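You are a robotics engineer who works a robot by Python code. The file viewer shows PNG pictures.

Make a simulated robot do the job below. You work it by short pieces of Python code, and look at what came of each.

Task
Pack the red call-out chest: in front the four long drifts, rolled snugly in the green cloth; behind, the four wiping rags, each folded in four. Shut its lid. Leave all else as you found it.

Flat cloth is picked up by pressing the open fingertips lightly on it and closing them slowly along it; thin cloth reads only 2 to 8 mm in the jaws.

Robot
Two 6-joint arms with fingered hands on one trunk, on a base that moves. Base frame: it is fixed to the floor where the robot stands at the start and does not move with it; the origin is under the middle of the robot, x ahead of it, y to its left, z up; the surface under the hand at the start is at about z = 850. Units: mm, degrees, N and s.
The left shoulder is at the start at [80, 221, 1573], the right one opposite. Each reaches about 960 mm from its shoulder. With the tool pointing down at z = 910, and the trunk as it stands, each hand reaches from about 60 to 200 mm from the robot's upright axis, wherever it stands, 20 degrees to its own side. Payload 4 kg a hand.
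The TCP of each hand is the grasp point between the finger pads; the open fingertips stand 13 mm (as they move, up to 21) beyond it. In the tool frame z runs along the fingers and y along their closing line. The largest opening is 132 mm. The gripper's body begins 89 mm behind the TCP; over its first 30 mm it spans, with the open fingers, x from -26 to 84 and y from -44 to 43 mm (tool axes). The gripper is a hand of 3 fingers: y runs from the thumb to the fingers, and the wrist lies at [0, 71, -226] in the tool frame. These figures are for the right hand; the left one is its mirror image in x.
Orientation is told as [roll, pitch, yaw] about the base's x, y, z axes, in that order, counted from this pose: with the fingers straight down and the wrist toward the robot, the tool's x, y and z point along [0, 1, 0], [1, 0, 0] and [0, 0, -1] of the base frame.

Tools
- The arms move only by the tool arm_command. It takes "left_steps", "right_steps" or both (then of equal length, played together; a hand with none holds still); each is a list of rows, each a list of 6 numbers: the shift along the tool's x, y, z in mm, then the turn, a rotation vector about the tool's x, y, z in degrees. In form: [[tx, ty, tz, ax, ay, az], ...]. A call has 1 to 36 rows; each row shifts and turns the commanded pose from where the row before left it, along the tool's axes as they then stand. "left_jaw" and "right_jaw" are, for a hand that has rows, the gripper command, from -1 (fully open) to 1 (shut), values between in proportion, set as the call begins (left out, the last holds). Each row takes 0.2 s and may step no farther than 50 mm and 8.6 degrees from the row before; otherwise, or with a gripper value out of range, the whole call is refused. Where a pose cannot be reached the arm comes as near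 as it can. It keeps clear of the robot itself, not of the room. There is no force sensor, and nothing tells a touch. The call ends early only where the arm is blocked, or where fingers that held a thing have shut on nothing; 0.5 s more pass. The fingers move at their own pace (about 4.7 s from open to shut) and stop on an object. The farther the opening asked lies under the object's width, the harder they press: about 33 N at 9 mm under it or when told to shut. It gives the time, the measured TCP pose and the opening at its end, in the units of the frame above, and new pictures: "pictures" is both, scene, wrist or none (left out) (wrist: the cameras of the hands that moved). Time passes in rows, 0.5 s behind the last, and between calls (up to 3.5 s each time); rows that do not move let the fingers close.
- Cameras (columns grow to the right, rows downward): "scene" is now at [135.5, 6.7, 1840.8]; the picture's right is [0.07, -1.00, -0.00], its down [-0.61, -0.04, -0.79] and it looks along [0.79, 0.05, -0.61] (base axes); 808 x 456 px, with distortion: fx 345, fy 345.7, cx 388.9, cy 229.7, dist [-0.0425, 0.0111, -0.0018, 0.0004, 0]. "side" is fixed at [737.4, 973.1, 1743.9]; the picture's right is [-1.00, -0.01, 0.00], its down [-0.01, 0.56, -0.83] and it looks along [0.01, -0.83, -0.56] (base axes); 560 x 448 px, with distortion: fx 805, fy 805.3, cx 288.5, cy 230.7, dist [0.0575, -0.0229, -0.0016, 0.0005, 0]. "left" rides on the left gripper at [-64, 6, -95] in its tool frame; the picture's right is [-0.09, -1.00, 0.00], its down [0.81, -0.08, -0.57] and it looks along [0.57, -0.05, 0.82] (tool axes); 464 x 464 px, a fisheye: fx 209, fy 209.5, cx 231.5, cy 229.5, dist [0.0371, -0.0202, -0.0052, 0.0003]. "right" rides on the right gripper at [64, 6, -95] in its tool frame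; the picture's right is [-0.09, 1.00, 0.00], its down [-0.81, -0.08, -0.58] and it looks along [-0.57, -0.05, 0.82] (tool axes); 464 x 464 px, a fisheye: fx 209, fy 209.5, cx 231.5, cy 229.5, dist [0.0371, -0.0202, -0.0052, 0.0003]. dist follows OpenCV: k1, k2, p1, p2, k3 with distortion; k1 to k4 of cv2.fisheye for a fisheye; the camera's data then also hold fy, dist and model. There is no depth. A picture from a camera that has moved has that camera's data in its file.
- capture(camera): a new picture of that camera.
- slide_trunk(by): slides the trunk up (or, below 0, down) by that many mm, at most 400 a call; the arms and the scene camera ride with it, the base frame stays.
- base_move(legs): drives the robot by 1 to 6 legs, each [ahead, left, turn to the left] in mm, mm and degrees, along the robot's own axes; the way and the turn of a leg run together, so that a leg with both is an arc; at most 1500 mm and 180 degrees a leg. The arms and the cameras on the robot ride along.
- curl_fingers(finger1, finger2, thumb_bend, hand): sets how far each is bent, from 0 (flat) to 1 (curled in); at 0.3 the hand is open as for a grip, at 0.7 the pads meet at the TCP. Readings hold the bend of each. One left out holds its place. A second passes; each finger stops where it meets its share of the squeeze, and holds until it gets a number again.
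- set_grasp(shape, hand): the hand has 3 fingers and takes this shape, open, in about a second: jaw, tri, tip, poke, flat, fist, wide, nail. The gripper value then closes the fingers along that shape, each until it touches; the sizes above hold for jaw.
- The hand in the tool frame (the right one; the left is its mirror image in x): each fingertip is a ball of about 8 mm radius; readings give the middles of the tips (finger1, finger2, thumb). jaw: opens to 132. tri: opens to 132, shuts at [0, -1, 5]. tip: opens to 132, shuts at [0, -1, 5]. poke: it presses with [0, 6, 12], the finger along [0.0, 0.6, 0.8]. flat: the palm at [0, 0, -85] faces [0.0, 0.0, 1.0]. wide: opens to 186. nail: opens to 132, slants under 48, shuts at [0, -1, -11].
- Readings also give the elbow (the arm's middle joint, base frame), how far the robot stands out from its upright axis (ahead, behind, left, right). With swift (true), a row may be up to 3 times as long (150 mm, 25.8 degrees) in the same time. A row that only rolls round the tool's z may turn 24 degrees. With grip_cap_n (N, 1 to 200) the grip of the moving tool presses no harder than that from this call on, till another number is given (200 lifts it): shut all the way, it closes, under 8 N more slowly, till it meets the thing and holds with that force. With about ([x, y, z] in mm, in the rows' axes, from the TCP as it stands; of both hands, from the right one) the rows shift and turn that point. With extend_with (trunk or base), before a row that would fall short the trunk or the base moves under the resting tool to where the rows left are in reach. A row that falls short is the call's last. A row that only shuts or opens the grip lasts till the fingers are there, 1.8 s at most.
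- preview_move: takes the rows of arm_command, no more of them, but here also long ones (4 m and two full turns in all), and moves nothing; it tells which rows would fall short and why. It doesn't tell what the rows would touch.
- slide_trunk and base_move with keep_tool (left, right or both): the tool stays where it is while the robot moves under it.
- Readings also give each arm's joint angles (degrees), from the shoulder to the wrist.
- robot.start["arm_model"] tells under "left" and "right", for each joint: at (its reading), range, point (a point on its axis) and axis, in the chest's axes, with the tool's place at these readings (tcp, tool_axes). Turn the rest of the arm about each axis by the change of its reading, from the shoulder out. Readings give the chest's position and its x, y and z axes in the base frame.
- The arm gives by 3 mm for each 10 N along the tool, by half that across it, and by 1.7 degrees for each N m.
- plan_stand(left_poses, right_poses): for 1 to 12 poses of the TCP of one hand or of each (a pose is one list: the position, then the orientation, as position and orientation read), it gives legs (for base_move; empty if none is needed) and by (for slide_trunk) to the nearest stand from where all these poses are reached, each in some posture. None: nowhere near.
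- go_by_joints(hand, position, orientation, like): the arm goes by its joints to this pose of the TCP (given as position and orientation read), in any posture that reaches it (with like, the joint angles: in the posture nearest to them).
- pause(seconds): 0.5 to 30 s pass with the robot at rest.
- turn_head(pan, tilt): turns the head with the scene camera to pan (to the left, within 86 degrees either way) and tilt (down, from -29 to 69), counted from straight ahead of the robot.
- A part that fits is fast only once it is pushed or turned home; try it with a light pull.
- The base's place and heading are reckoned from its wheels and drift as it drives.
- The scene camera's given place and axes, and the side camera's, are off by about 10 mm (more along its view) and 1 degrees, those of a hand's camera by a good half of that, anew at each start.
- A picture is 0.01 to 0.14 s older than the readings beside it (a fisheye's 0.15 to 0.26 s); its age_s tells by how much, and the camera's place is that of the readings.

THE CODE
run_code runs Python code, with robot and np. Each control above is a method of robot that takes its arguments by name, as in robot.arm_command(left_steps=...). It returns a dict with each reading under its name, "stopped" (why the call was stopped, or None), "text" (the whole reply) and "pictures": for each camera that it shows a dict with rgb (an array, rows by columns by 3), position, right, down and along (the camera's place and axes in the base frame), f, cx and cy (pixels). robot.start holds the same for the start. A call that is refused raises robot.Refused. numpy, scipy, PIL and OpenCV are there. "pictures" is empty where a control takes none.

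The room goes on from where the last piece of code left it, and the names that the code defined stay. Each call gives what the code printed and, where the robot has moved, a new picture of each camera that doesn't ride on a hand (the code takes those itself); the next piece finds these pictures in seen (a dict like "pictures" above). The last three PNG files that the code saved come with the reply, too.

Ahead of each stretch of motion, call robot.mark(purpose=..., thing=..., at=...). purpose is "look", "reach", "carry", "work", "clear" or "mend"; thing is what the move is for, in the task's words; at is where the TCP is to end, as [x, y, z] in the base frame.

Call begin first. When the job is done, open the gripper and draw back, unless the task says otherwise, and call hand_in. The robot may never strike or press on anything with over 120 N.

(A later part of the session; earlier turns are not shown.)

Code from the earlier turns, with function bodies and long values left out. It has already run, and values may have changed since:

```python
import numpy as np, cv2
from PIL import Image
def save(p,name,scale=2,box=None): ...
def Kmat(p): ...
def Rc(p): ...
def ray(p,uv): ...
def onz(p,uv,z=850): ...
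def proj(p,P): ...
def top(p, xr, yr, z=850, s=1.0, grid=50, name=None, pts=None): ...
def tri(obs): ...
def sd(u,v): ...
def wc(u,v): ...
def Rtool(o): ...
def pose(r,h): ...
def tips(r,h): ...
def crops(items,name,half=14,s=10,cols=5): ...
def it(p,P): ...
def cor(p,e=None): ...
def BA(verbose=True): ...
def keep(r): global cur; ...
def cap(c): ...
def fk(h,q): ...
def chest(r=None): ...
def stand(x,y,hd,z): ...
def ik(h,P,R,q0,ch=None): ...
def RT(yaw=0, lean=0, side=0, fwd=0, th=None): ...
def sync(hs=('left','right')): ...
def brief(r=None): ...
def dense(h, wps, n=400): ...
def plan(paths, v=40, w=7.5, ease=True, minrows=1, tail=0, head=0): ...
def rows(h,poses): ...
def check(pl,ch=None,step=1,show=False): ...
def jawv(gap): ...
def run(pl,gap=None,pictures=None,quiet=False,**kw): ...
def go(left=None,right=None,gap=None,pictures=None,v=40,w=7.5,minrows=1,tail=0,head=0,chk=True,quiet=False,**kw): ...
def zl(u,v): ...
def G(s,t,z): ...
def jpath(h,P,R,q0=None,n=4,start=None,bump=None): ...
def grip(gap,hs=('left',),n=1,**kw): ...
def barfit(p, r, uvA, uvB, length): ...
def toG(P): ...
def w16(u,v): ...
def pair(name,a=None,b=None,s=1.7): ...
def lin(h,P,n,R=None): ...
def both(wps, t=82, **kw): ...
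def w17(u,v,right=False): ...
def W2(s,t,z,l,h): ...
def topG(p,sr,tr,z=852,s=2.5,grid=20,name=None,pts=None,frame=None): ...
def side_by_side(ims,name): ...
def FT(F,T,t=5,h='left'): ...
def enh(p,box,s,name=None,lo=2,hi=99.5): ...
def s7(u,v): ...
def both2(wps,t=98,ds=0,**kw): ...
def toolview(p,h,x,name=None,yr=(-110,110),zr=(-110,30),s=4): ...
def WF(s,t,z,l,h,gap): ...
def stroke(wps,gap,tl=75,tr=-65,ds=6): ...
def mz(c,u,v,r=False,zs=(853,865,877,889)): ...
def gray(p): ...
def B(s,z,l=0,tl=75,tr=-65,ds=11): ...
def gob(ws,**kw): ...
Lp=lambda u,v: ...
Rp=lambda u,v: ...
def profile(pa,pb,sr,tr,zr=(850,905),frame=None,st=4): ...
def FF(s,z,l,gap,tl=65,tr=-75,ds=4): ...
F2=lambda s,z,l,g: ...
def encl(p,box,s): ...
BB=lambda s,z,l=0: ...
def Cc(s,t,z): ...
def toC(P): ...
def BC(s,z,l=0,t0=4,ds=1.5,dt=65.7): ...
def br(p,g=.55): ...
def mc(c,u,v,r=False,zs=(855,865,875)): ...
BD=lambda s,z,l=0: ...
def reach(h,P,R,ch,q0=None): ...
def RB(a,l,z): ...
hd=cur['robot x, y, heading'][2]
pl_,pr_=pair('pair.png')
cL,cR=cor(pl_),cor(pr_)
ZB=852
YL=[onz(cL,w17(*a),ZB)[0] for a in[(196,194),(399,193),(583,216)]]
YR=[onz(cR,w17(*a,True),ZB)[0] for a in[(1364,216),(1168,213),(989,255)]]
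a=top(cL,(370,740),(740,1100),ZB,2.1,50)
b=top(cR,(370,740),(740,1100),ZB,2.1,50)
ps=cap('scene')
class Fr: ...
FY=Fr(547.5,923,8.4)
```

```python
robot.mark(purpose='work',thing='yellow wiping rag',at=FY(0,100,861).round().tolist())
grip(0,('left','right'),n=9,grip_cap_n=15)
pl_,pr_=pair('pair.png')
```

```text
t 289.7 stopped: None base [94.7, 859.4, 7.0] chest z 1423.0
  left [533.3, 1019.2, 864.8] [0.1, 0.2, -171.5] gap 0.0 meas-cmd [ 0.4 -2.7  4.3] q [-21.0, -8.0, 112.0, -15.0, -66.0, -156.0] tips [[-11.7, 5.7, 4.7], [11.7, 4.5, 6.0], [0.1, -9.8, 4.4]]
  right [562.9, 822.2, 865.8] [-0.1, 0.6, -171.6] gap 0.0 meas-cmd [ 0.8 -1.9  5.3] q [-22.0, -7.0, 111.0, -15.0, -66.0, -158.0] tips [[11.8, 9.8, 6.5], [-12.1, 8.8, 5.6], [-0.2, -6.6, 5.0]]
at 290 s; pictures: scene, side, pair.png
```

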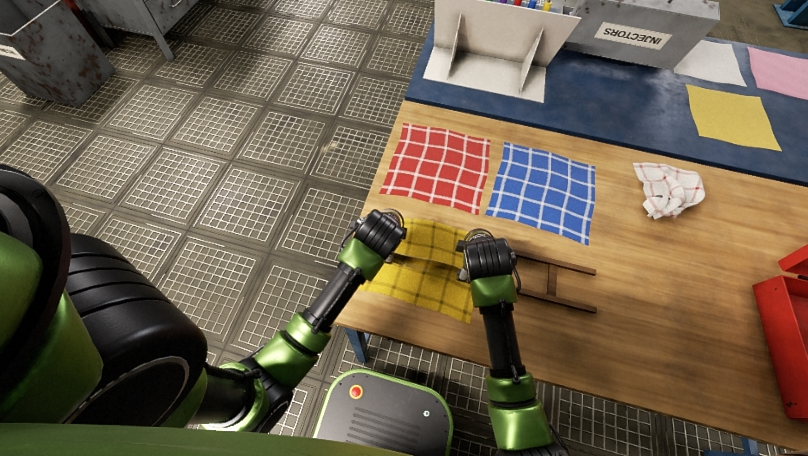

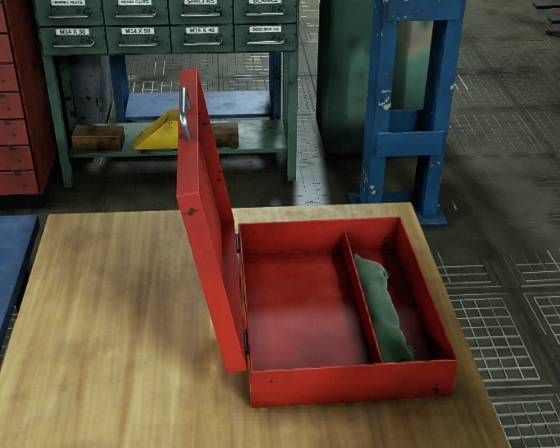

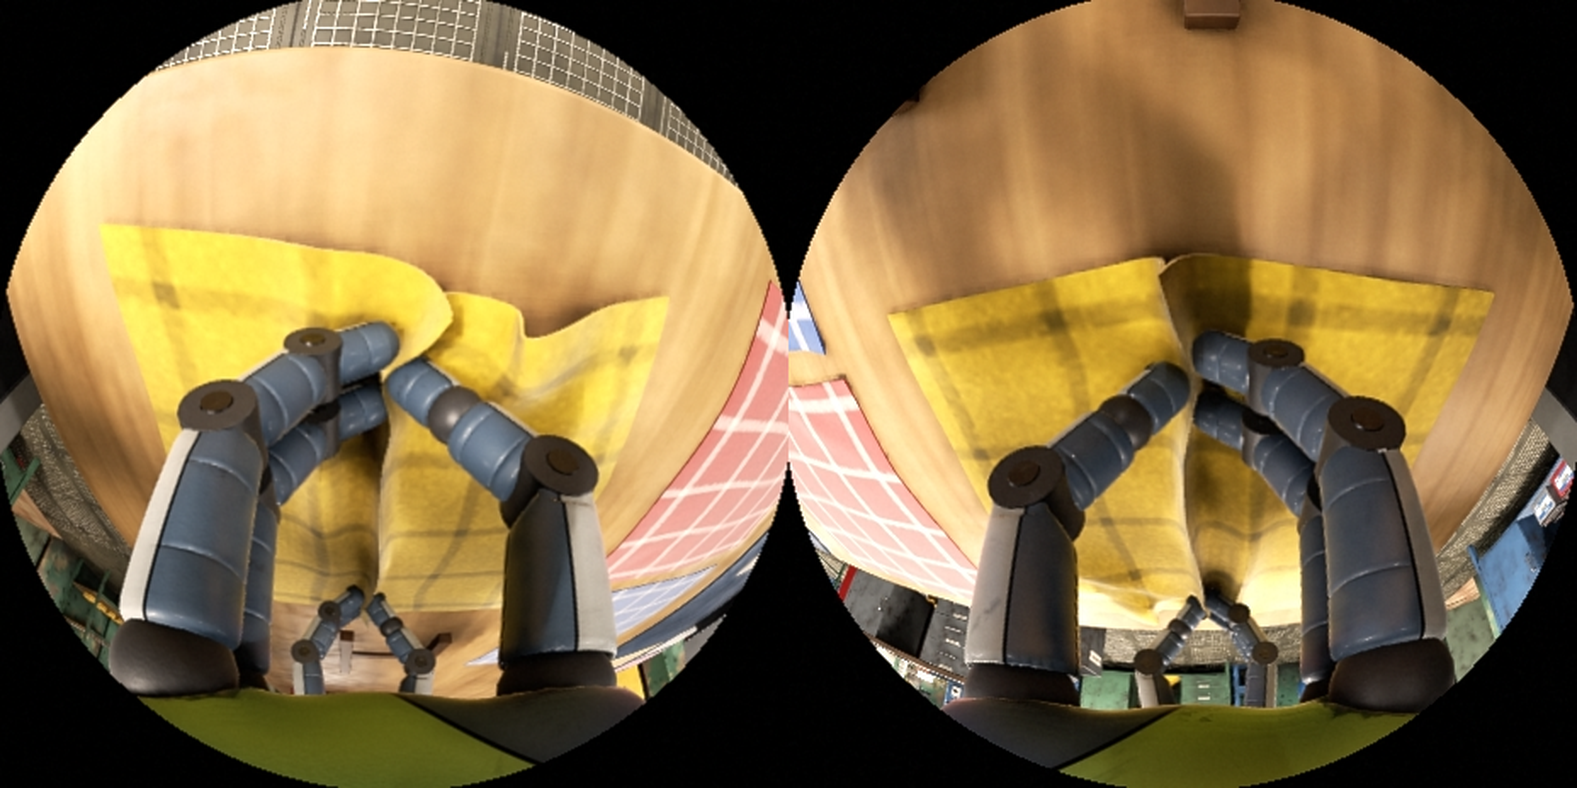

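```python
robot.mark(purpose='work',thing='yellow wiping rag',at=FY(55,100,1000).round().tolist())
gob([FY.two(2,885),FY.two(25,945),FY.two(55,1000)],v=18,tail=1)
pl_,pr_=pair('pair.png')
ps=cap('scene'); save(ps,'s.png',6,(340,170,540,340))
```

```text
check left 11 rows err 0.0 jump 3 min [ -20.   -8.  112.  -15.  -87. -165.] max [ -17.    7.  119.  -12.  -67. -157.]
 check right 11 rows err 0.0 jump 3 min [ -23.   -6.  110.  -14.  -87. -165.] max [ -20.    8.  117.  -11.  -67. -158.]
t 292.4 stopped: None base [94.6, 859.4, 7.0] chest z 1422.9
  left [587.2, 1027.2, 1000.5] [0.0, 0.0, -171.5] gap 0.0 meas-cmd [-0.1 -2.8  0.5] q [-18.0, 6.0, 120.0, -12.0, -88.0, -165.0] tips [[-11.7, 5.7, 4.7], [11.7, 4.5, 6.0], [-0.4, -7.7, 3.7]]
  right [616.4, 829.2, 1000.0] [-0.1, 0.2, -171.7] gap 0.0 meas-cmd [-0.1 -2.9  0. ] q [-20.0, 7.0, 119.0, -12.0, -87.0, -165.0] tips [[11.8, 9.8, 6.5], [-12.6, 8.8, 6.0], [-0.2, -6.6, 5.0]]
at 294 s; pictures: scene, side, pair.png, s.png
```

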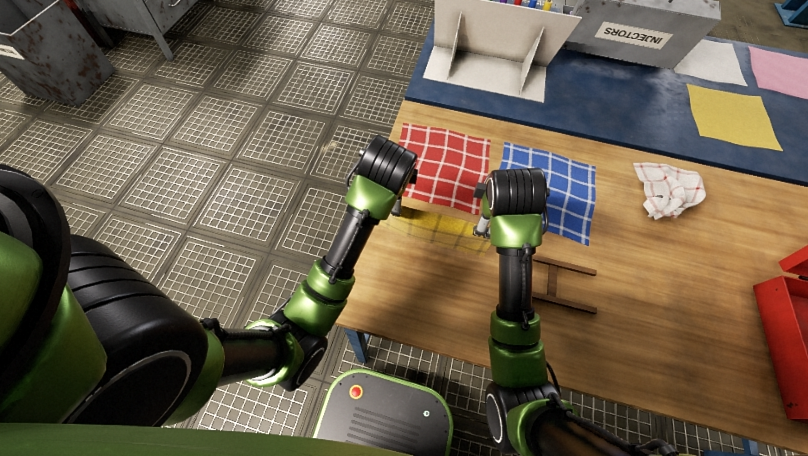

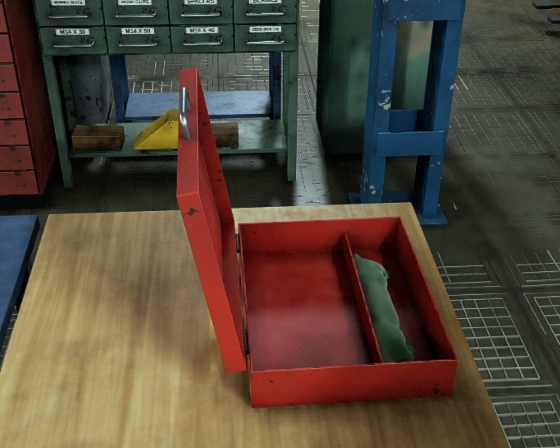

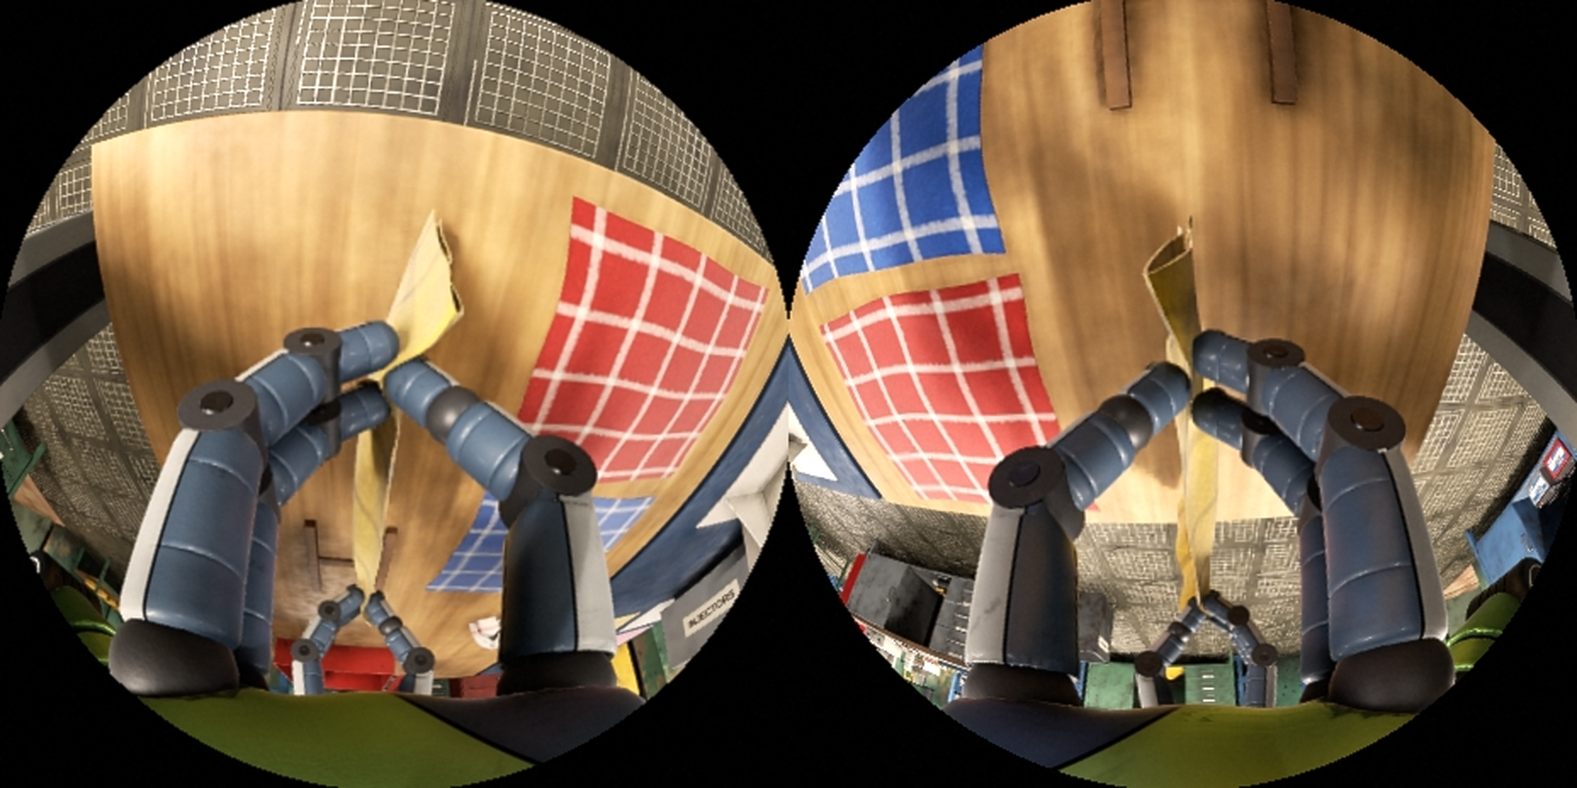

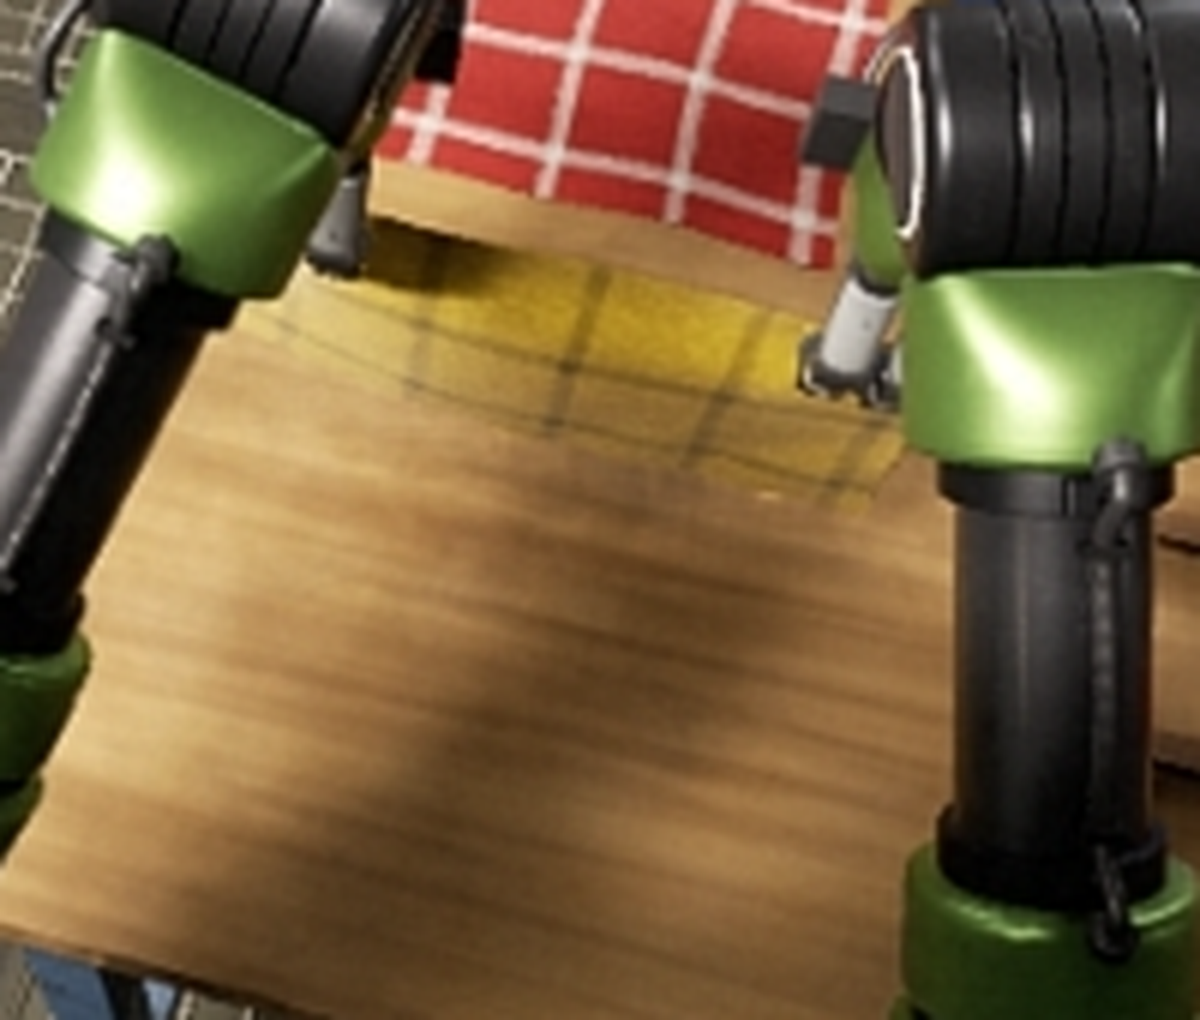

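```python
def lay_half(F,s0,name,t=100,t0=0,d=146):
    robot.mark(purpose='work',thing=name,at=F(s0-d,t0+t,878).round().tolist())
    w=lambda s,z,l:F.two(s0+s,z,l,t,t0)
    gob([w(-14,986,2),w(-62,936,12),w(-114,893,24),w(-d,878,30)],v=16,quiet=True)
    robot.mark(purpose='clear',thing=name,at=F(s0-d-30,t0+t,900).round().tolist())
    pl={h:[w(-d+a,z,l)[i] for a,z,l in[(0,878.5,30),(0,879,30),(0,879,30),(-3,879.5,30),(-12,880,30),(-24,882,29),(-32,890,26),(-34,905,20)]] for i,h in enumerate(('left','right'))}
    run(pl,gap=20)
lay_half(FY,55,'yellow wiping rag')
pl_,pr_=pair('pair.png')
```

```text
check left 13 rows err 0.0 jump 10 min [ -46.  -34.  120.  -66.  -86. -165.] max [ -17.    5.  126.  -12.  -47. -105.]
 check right 13 rows err 0.0 jump 10 min [ -47.  -32.  118.  -64.  -86. -165.] max [ -20.    6.  124.  -12.  -46. -107.]
t 301.3 stopped: None base [94.7, 859.4, 7.0] chest z 1422.9
  left [410.1, 1001.1, 904.9] [-0.3, 20.2, -171.5] gap 19.7 meas-cmd [ 0.9 -2.6 -0.1] q [-49.0, -35.0, 131.0, -50.0, -60.0, -118.0] tips [[-12.1, 18.0, 6.4], [11.5, 18.6, 4.8], [-0.2, -19.6, 4.0]]
  right [438.4, 802.9, 905.2] [0.0, 20.3, -171.6] gap 18.8 meas-cmd [-0.  -2.9  0.2] q [-48.0, -34.0, 131.0, -48.0, -57.0, -121.0] tips [[12.0, 17.6, 5.8], [-12.0, 18.4, 6.2], [-0.6, -18.8, 3.7]]
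at 301 s; pictures: scene, side, pair.png
```

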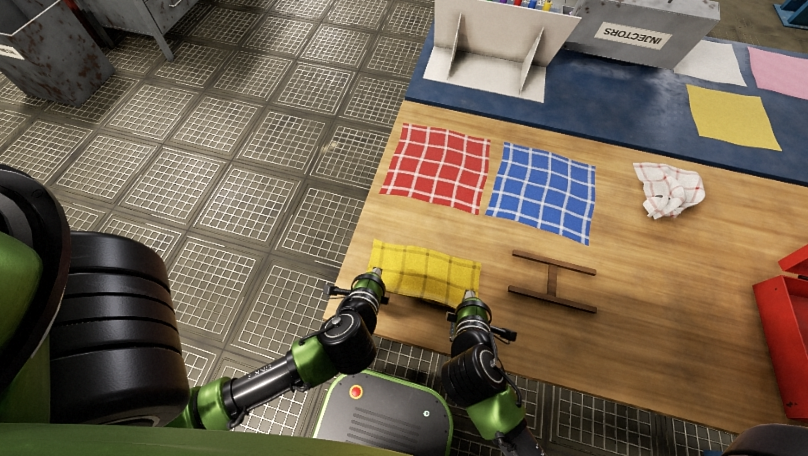

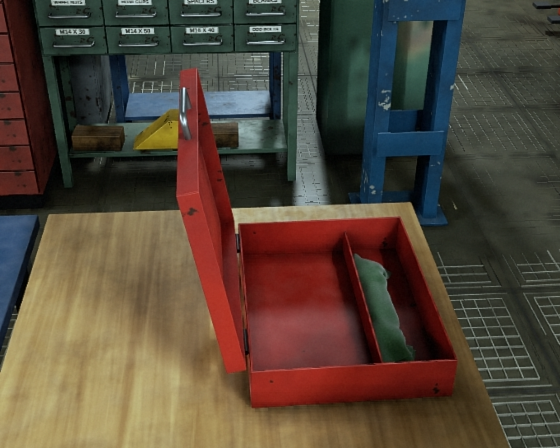

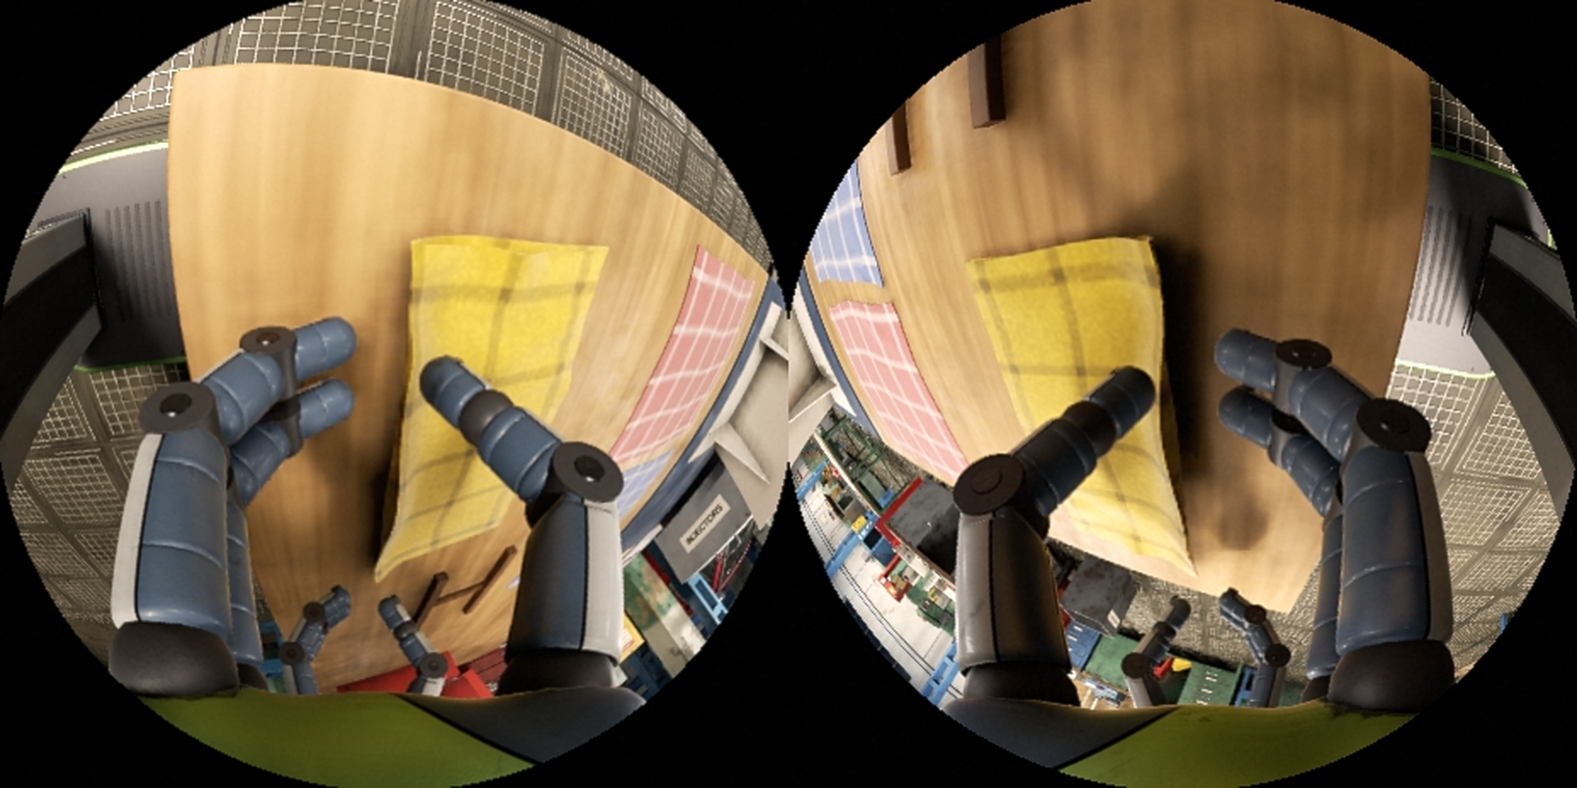

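```python
pl_,pr_=pair('pair.png'); ps=cap('scene')
a=topG(pl_,(-130,90),(-170,170),853,2.3,20,frame=FY.f); b=topG(pr_,(-130,90),(-170,170),853,2.3,20,frame=FY.f); c=topG(ps,(-130,90),(-170,170),853,2.3,20,frame=FY.f)
O=Image.new('RGB',(a.width*2,a.height*2)); O.paste(a,(0,0)); O.paste(b,(a.width,0)); O.paste(c,(0,a.height)); O.save('a.png')
```

```text
at 301 s; pictures: pair.png, a.png
```

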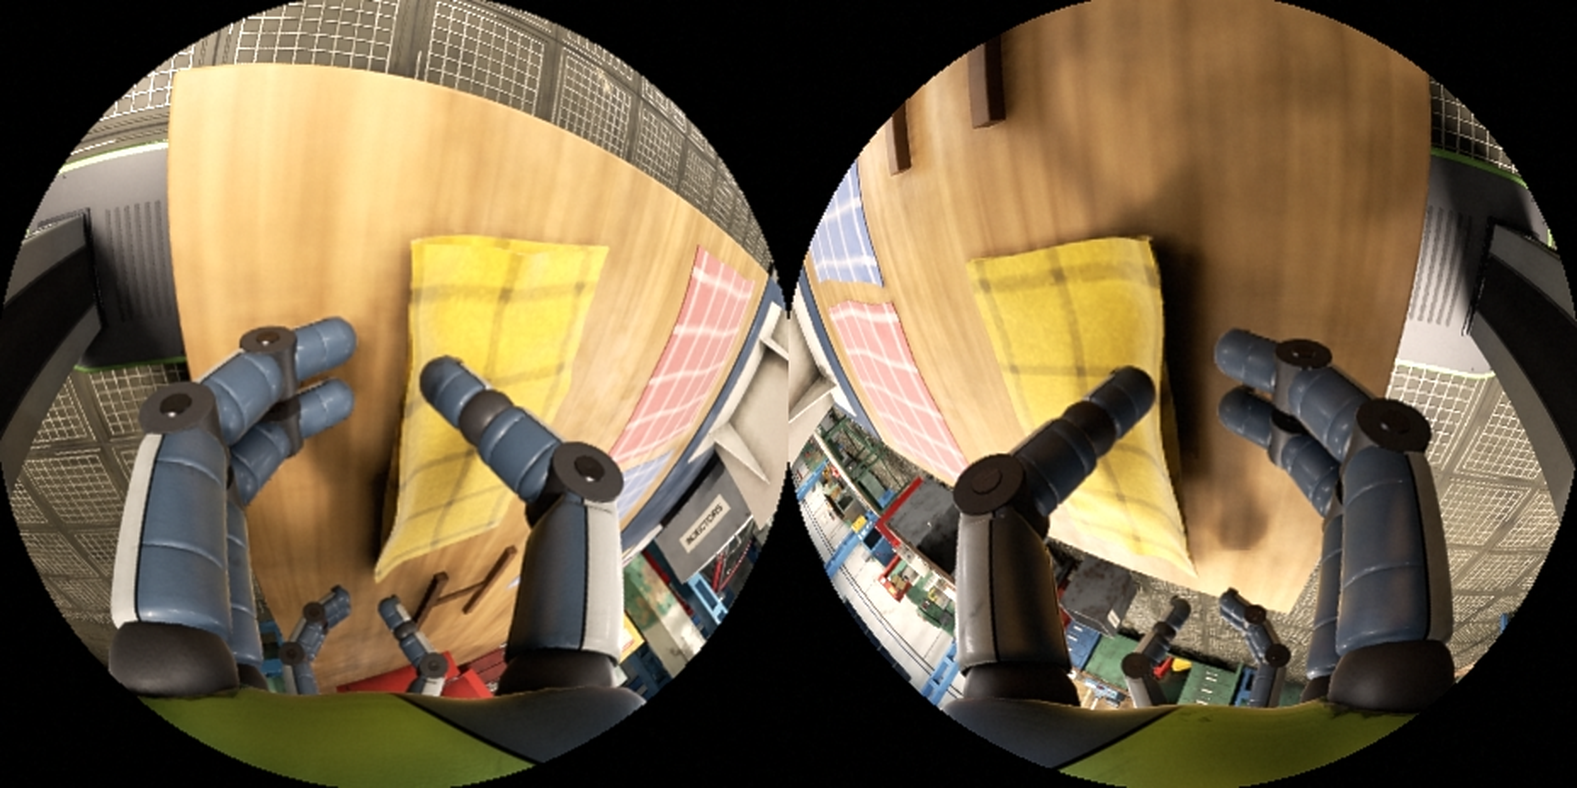

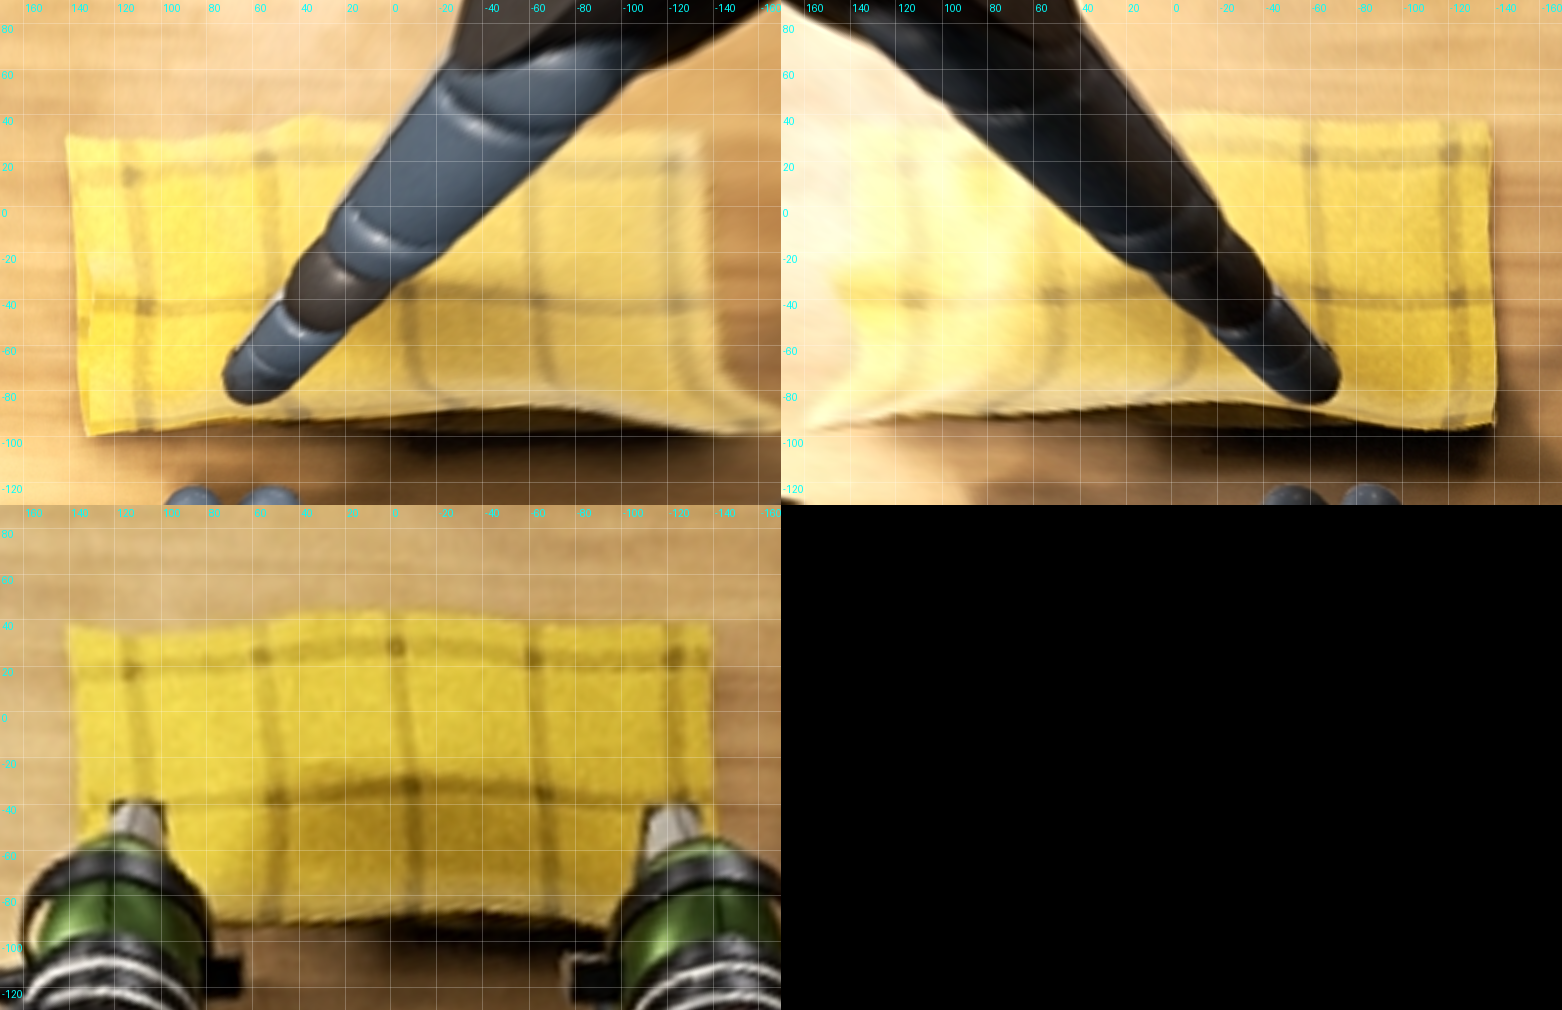

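```python
cL,cR=cor(pl_),cor(pr_)
for a,b in [((377,580),(1150,237)),((411,241),(1196,575)),((608,247),(1047,537))]:
    P,e=tri([(cL,w17(*a)),(cR,w17(*b,True))]); print(FY.to(P).round(1),e)
profile(pl_,pr_,(-105,-50),(-60,60),frame=FY.f,st=3)
for h in('left','right'): print(FY.to(tips(cur,h)).round(1))
save(pl_,'L.png',5,(200,120,380,360)); save(pr_,'R.png',5,(90,120,270,360))
```

```text
[-100.6 -142.8  864.7] [array([0., 0.]), array([ 0., -0.])]
[-101.   133.3  860.6] [array([2.9, 0.4]), array([ 1.3, -0.1])]
[ 50.3 138.1 860.3] [array([14.5,  7.3]), array([ 9.1, -3.7])]
-102 850 0.97 | -99 850 0.95 | -96 878 0.93 | -93 873 0.93 | -90 867 0.81 | -87 861 0.65 | -84 856 0.40 | -81 893 0.27 | -78 894 0.21 | -75 895 0.18 | -72 887 0.24 | -69 885 0.35 | -66 861 0.25 | -63 853 0.20 | -60 874 0.33 | -57 871 0.33 | -54 869 0.43
[[-139.2  109.4  892.7]
 [-140.3   85.8  893.9]
 [-104.7   97.6  907.9]]
[[-140.  -114.9  893.7]
 [-140.6  -90.9  893. ]
 [-106.6 -102.3  908.3]]
at 301 s; pictures: L.png, R.png
```

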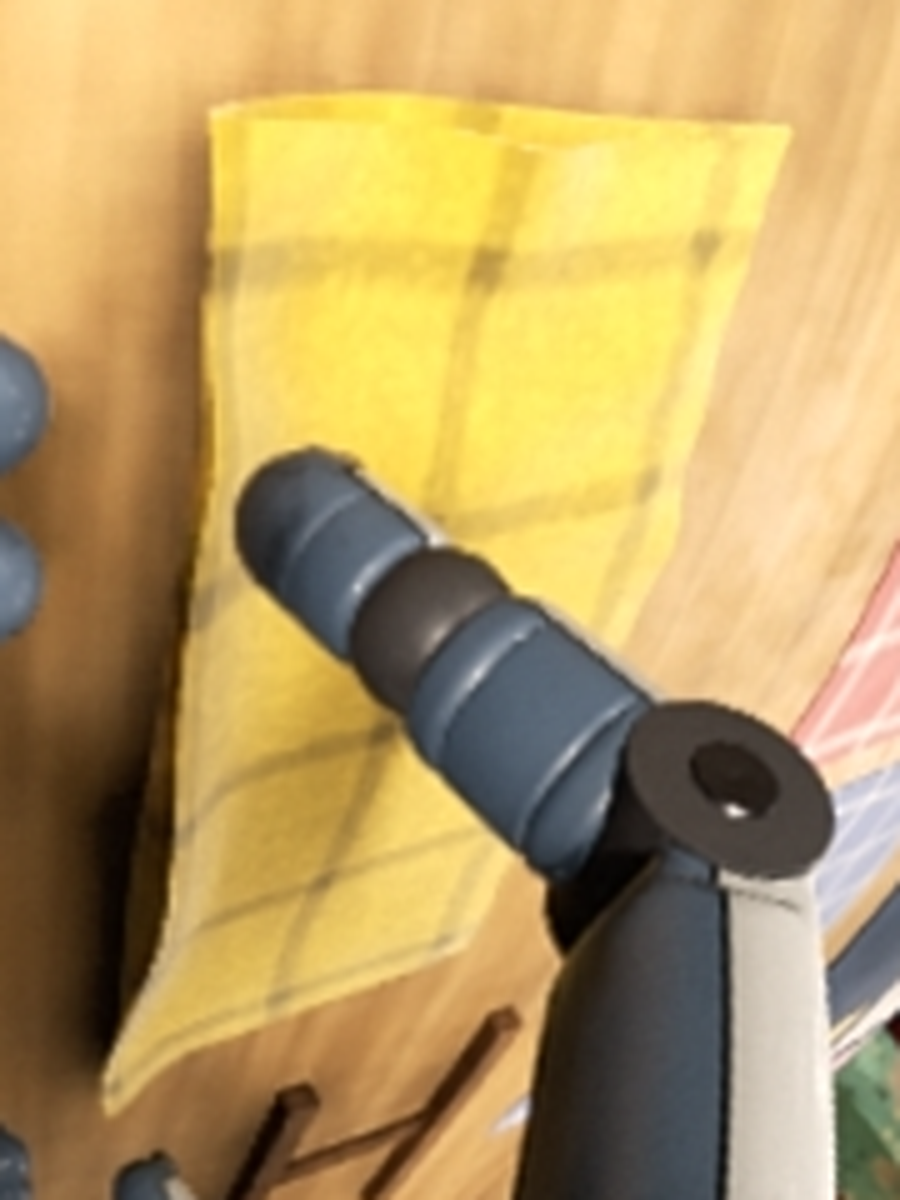

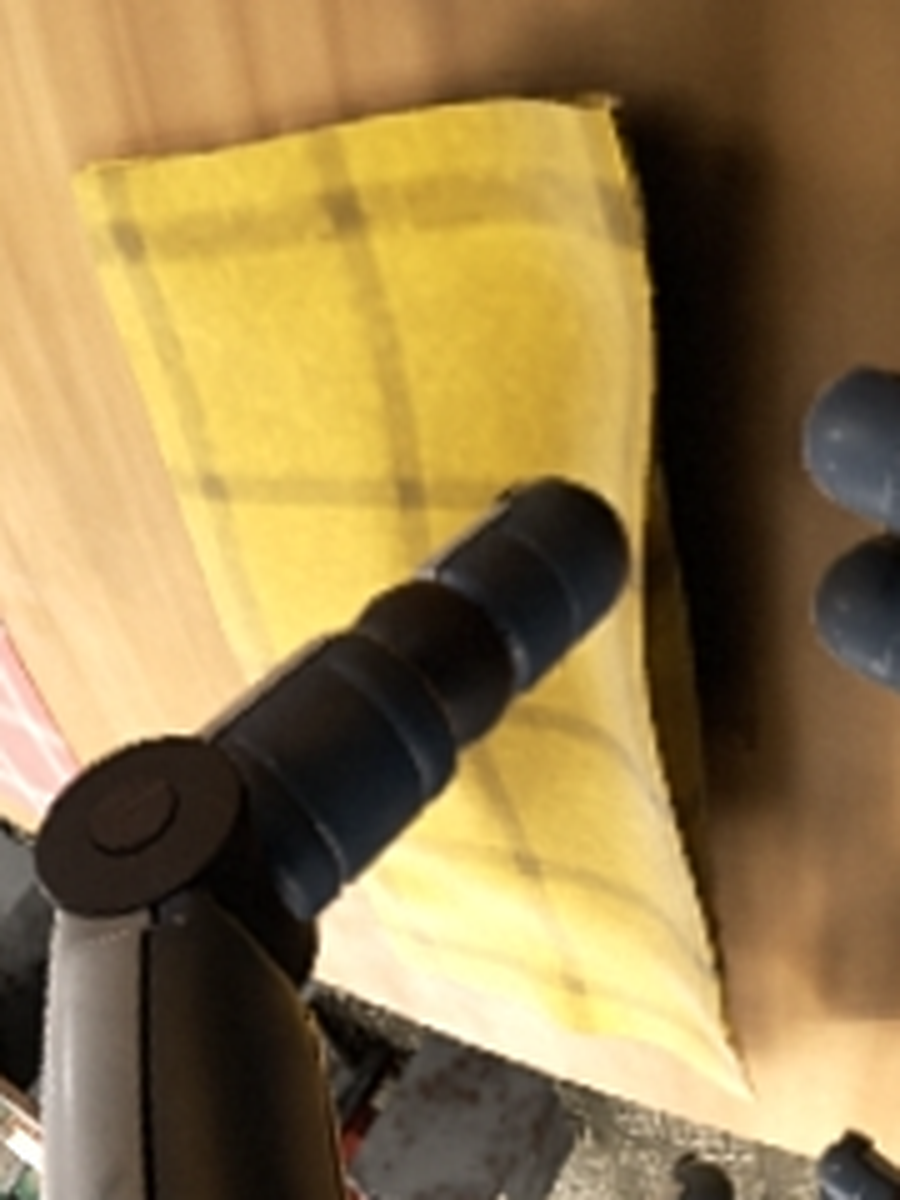

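```python
def TH2(F,s,z,l,t,gap=20,t0=0):
    o=[]
    for (P,R) in F.two(s,z,l,t,t0): o.append((P-R@np.array([0,-(gap/2+9),4.]),R))
    return o
robot.mark(purpose='work',thing='yellow wiping rag',at=FY(-105,65,865).round().tolist())
gob([TH2(FY,-88,900,2,78),TH2(FY,-84,878,-8,66),TH2(FY,-89,861,-10,66)],v=10,w=6,tail=1,quiet=True)
robot.mark(purpose='reach',thing='red wiping rag',at=[850,1095,1000])
FRd=Fr(864,992,7)
gob([TH2(FY,-88,890,-8,68),FY.two(20,970,0,90,10),FRd.two(-20,1000)],gap=37,v=40)
pl_,pr_=pair('pair.png'); ps=cap('scene')
```

```text
check left 9 rows err 0.0 jump 9 min [ -44.  -33.  119.  -44.  -80. -148.] max [ -31.  -14.  131.  -16.  -60. -125.]
 check right 9 rows err 0.0 jump 9 min [ -45.  -31.  118.  -42.  -80. -149.] max [ -33.  -13.  130.  -15.  -59. -128.]
 check left 13 rows err 0.2 jump 11 min [ -32.  -15.   63.  -17.  -85. -172.] max [  -7.   42.  127.   -5.  -66. -148.]
 check right 13 rows err 0.0 jump 12 min [ -34.  -13.   57.  -17.  -85. -165.] max [ -15.   45.  125.  -10.  -64. -149.]
t 306.8 stopped: None base [94.6, 859.4, 7.0] chest z 1422.9
  left [832.7, 1086.8, 1000.6] [-0.2, 0.2, -172.8] gap 36.5 meas-cmd [ 0.7 -2.   0.6] q [-8.0, 41.0, 67.0, -6.0, -67.0, -172.0] tips [[-11.3, 25.4, 6.2], [11.7, 27.1, 4.9], [0.1, -28.1, 4.6]]
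  right [856.0, 887.8, 1001.4] [-0.2, -0.1, -172.9] gap 36.4 meas-cmd [-0.3 -2.5  1.4] q [-15.0, 44.0, 62.0, -10.0, -66.0, -165.0] tips [[12.8, 26.7, 6.7], [-12.1, 26.2, 6.1], [-0.2, -27.7, 3.6]]
at 307 s; pictures: scene, side, pair.png
```

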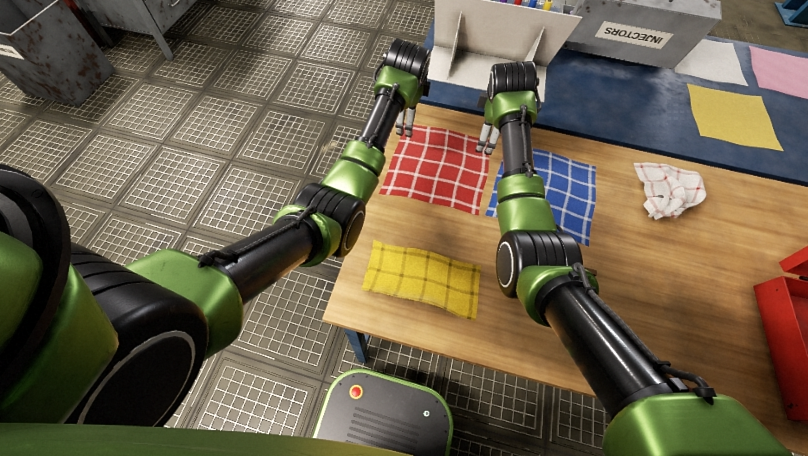

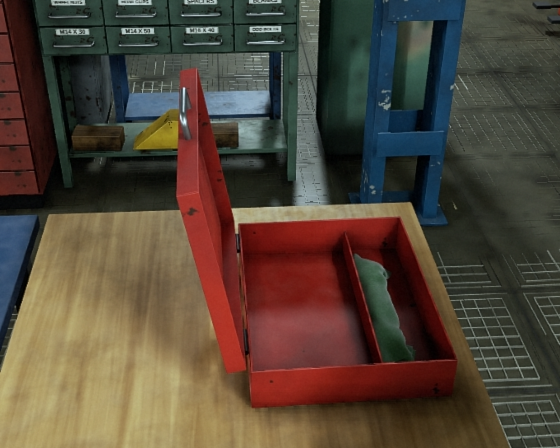

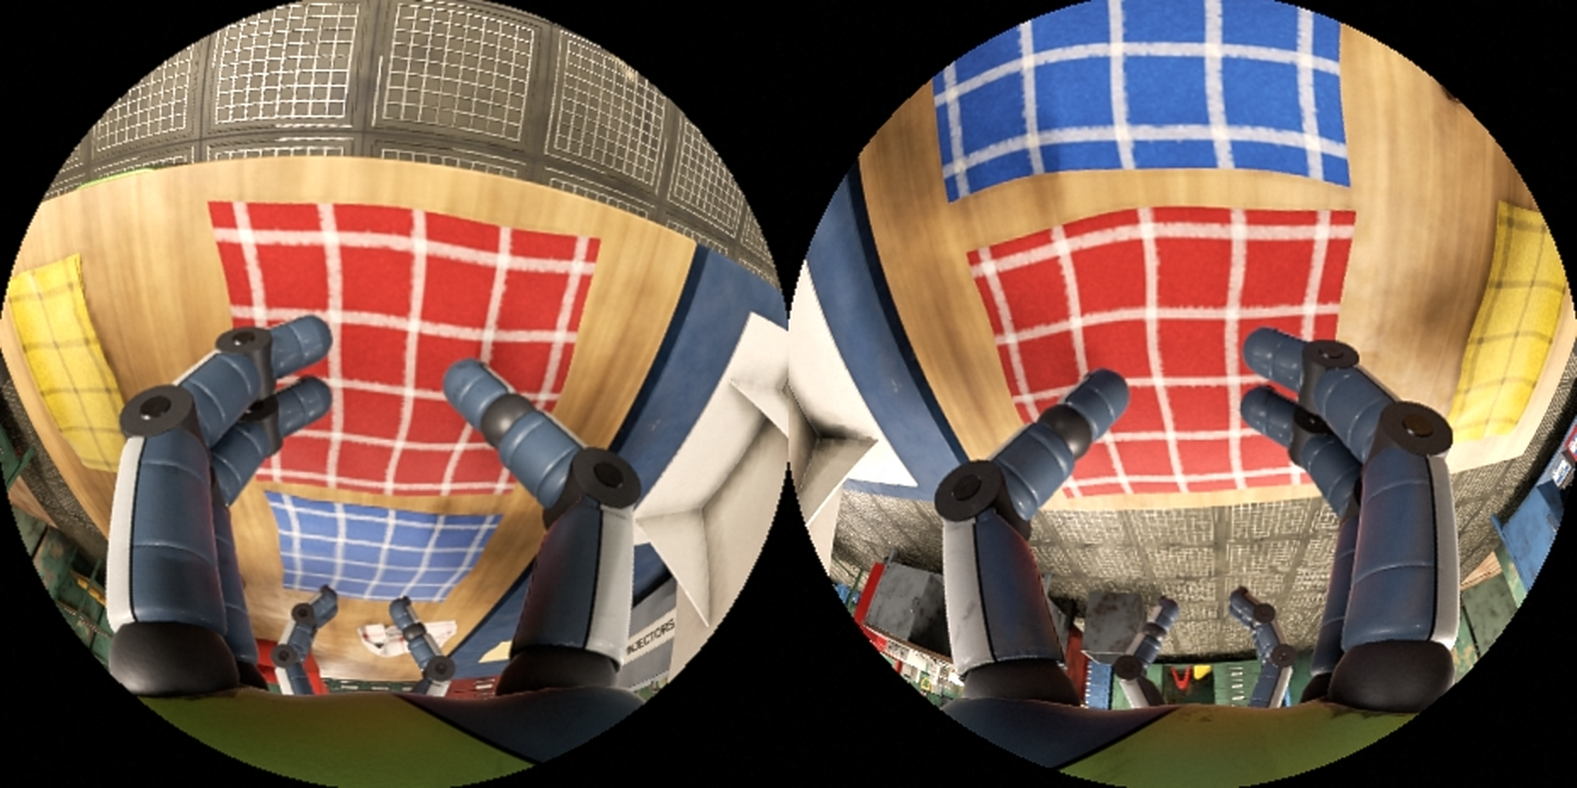

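```python
cL,cR=cor(pl_),cor(pr_)
def ragframe(L3,R3):
    L=[onz(cL,w17(*a),ZB)[0] for a in L3]; R=[onz(cR,w17(*a,True),ZB)[0] for a in R3]
    ml=(L[0]+L[2])/2; mr=(R[0]+R[2])/2; d=ml-mr; th=np.degrees(np.arctan2(-d[0],d[1])); c=(ml+mr)/2
    F=Fr(c[0],c[1],th); print('centre',c.round(1),'th',round(th,1),'L',F.to(np.array(L)).round(1)[:,:2].tolist(),'R',F.to(np.array(R)).round(1)[:,:2].tolist()); return F
FRd=ragframe([(208,202),(418,209),(601,239)],[(1356,211),(1146,208),(967,252)])
a=topG(pl_,(-170,170),(-170,170),ZB,2.2,20,frame=FRd.f); b=topG(pr_,(-170,170),(-170,170),ZB,2.2,20,frame=FRd.f); side_by_side([a,b],'a.png')
topG(ps,(-130,90),(-170,170),853,3,20,frame=FY.f,name='b.png')
```

```text
centre [857.4 992.5 852. ] th 8.6 L [[-141.6, 142.0], [4.5, 136.1], [141.6, 136.7]] R [[-142.1, -135.7], [2.4, -145.5], [142.1, -143.0]]
at 307 s; pictures: a.png, b.png
```

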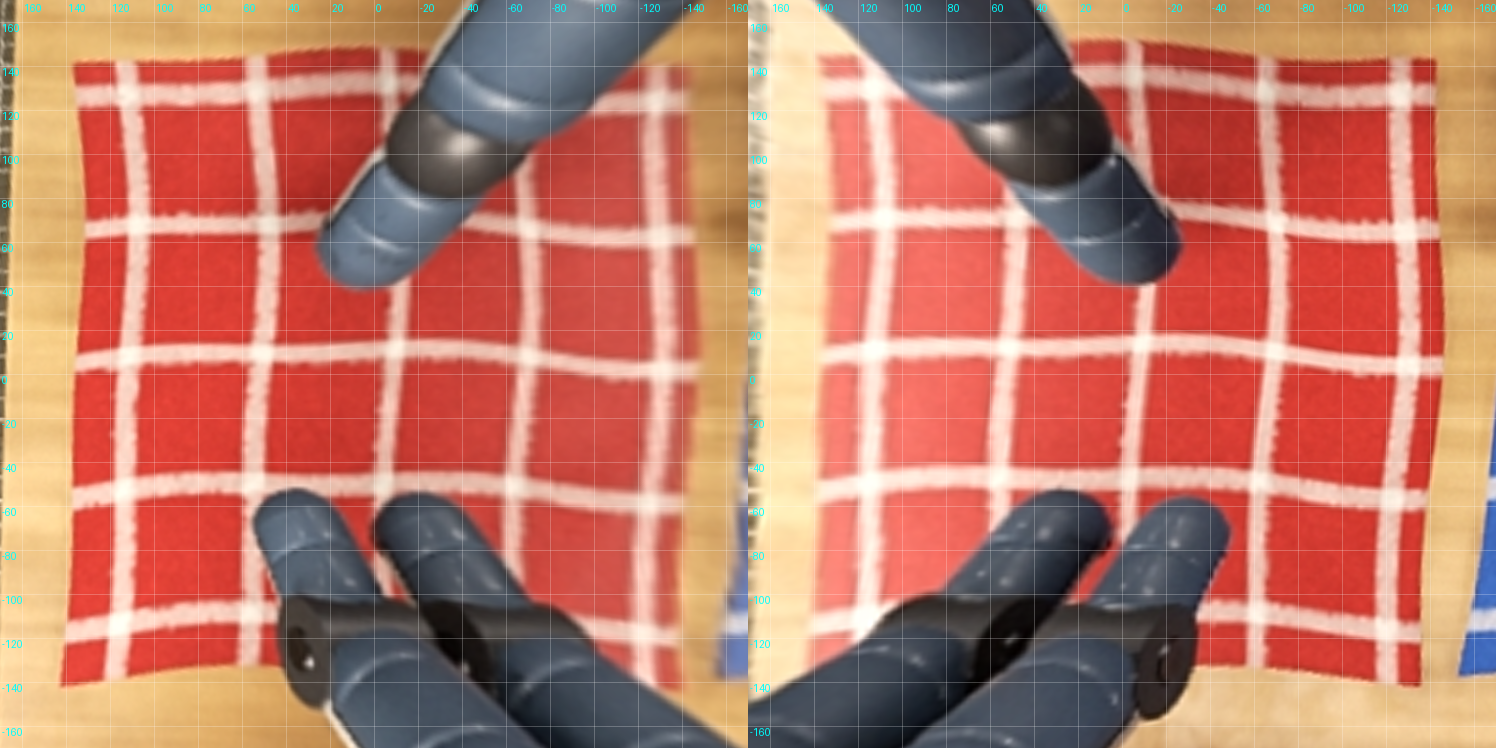

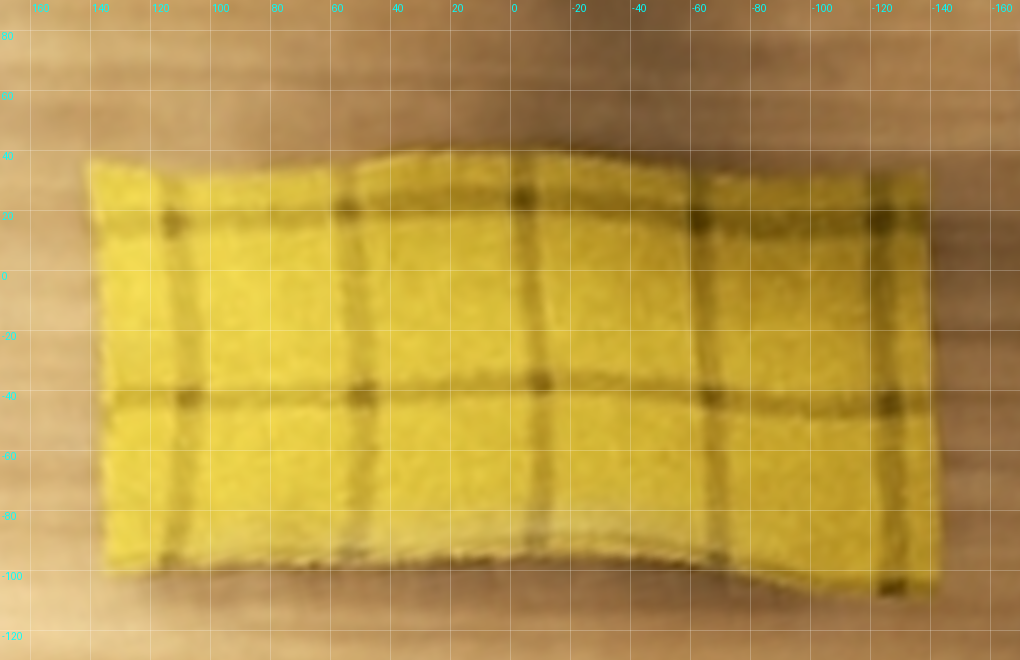

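```python
def pinch_two(F,name,t=100,zc=860.5):
    robot.mark(purpose='reach',thing=name,at=F(0,t,861).round().tolist())
    gob([F.two(0,900,0,t),F.two(0,873,0,t)],v=30,quiet=True)
    gob([F.two(0,zc,0,t)],v=5,quiet=True)
    dz=[cur[h+'_position'][2]-zc for h in('left','right')]; print('preload',np.round(dz,1))
    assert min(dz)>2.3 and max(dz)<7
    robot.mark(purpose='work',thing=name,at=F(0,t,861).round().tolist())
    grip(0,('left','right'),n=9,grip_cap_n=15)
def holding(h):
    f=cur[h+'_fingertips']; return (f[0][1]+f[1][1])/2-f[2][1]
c=FRd(1.2,-2,0); FRd=Fr(c[0],c[1],FRd.th-1.2)
pinch_two(FRd,'red wiping rag')
print(holding('left'),holding('right'))
if min(holding('left'),holding('right'))>5:
    robot.mark(purpose='work',thing='red wiping rag',at=FRd(-10,100,1000).round().tolist())
    gob([FRd.two(0,885),FRd.two(-4,945),FRd.two(-10,1000)],v=18,tail=1)
pl_,pr_=pair('pair.png')
```

```text
check left 6 rows err 0.0 jump 7 min [  -7.   42.   34.   -8.  -64. -172.] max [  -7.   47.   62.   -5.  -41. -168.]
 check right 6 rows err 1.9 jump 12 min [ -15.   45.   12.  -17.  -62. -164.] max [ -14.   57.   56.  -11.  -31. -154.]
 check left 4 rows err 0.0 jump 5 min [  -7.   47.   29.   -8.  -41. -168.] max [  -7.   48.   33.   -8.  -37. -167.]
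 check right 4 rows err 5.4 jump 7 min [ -14.   56.   12.  -18.  -31. -154.] max [ -14.   57.   12.  -17.  -29. -153.]
Traceback (most recent call last):
  File "code114", line 13, in <module>
    pinch_two(FRd,'red wiping rag')
    ~~~~~~~~~^^^^^^^^^^^^^^^^^^^^^^
  File "code114", line 5, in pinch_two
    gob([F.two(0,zc,0,t)],v=5,quiet=True)
    ~~~^^^^^^^^^^^^^^^^^^^^^^^^^^^^^^^^^^
  File "code70", line 4, in gob
    return go(left=[w[0] for w in ws],right=[w[1] for w in ws],**kw)
  File "code8", line 77, in go
    if chk and not check(pl): raise RuntimeError('path not reachable')
                              ^^^^^^^^^^^^^^^^^^^^^^^^^^^^^^^^^^^^^^^^
RuntimeError: path not reachable
at 309 s; pictures: scene, side
```

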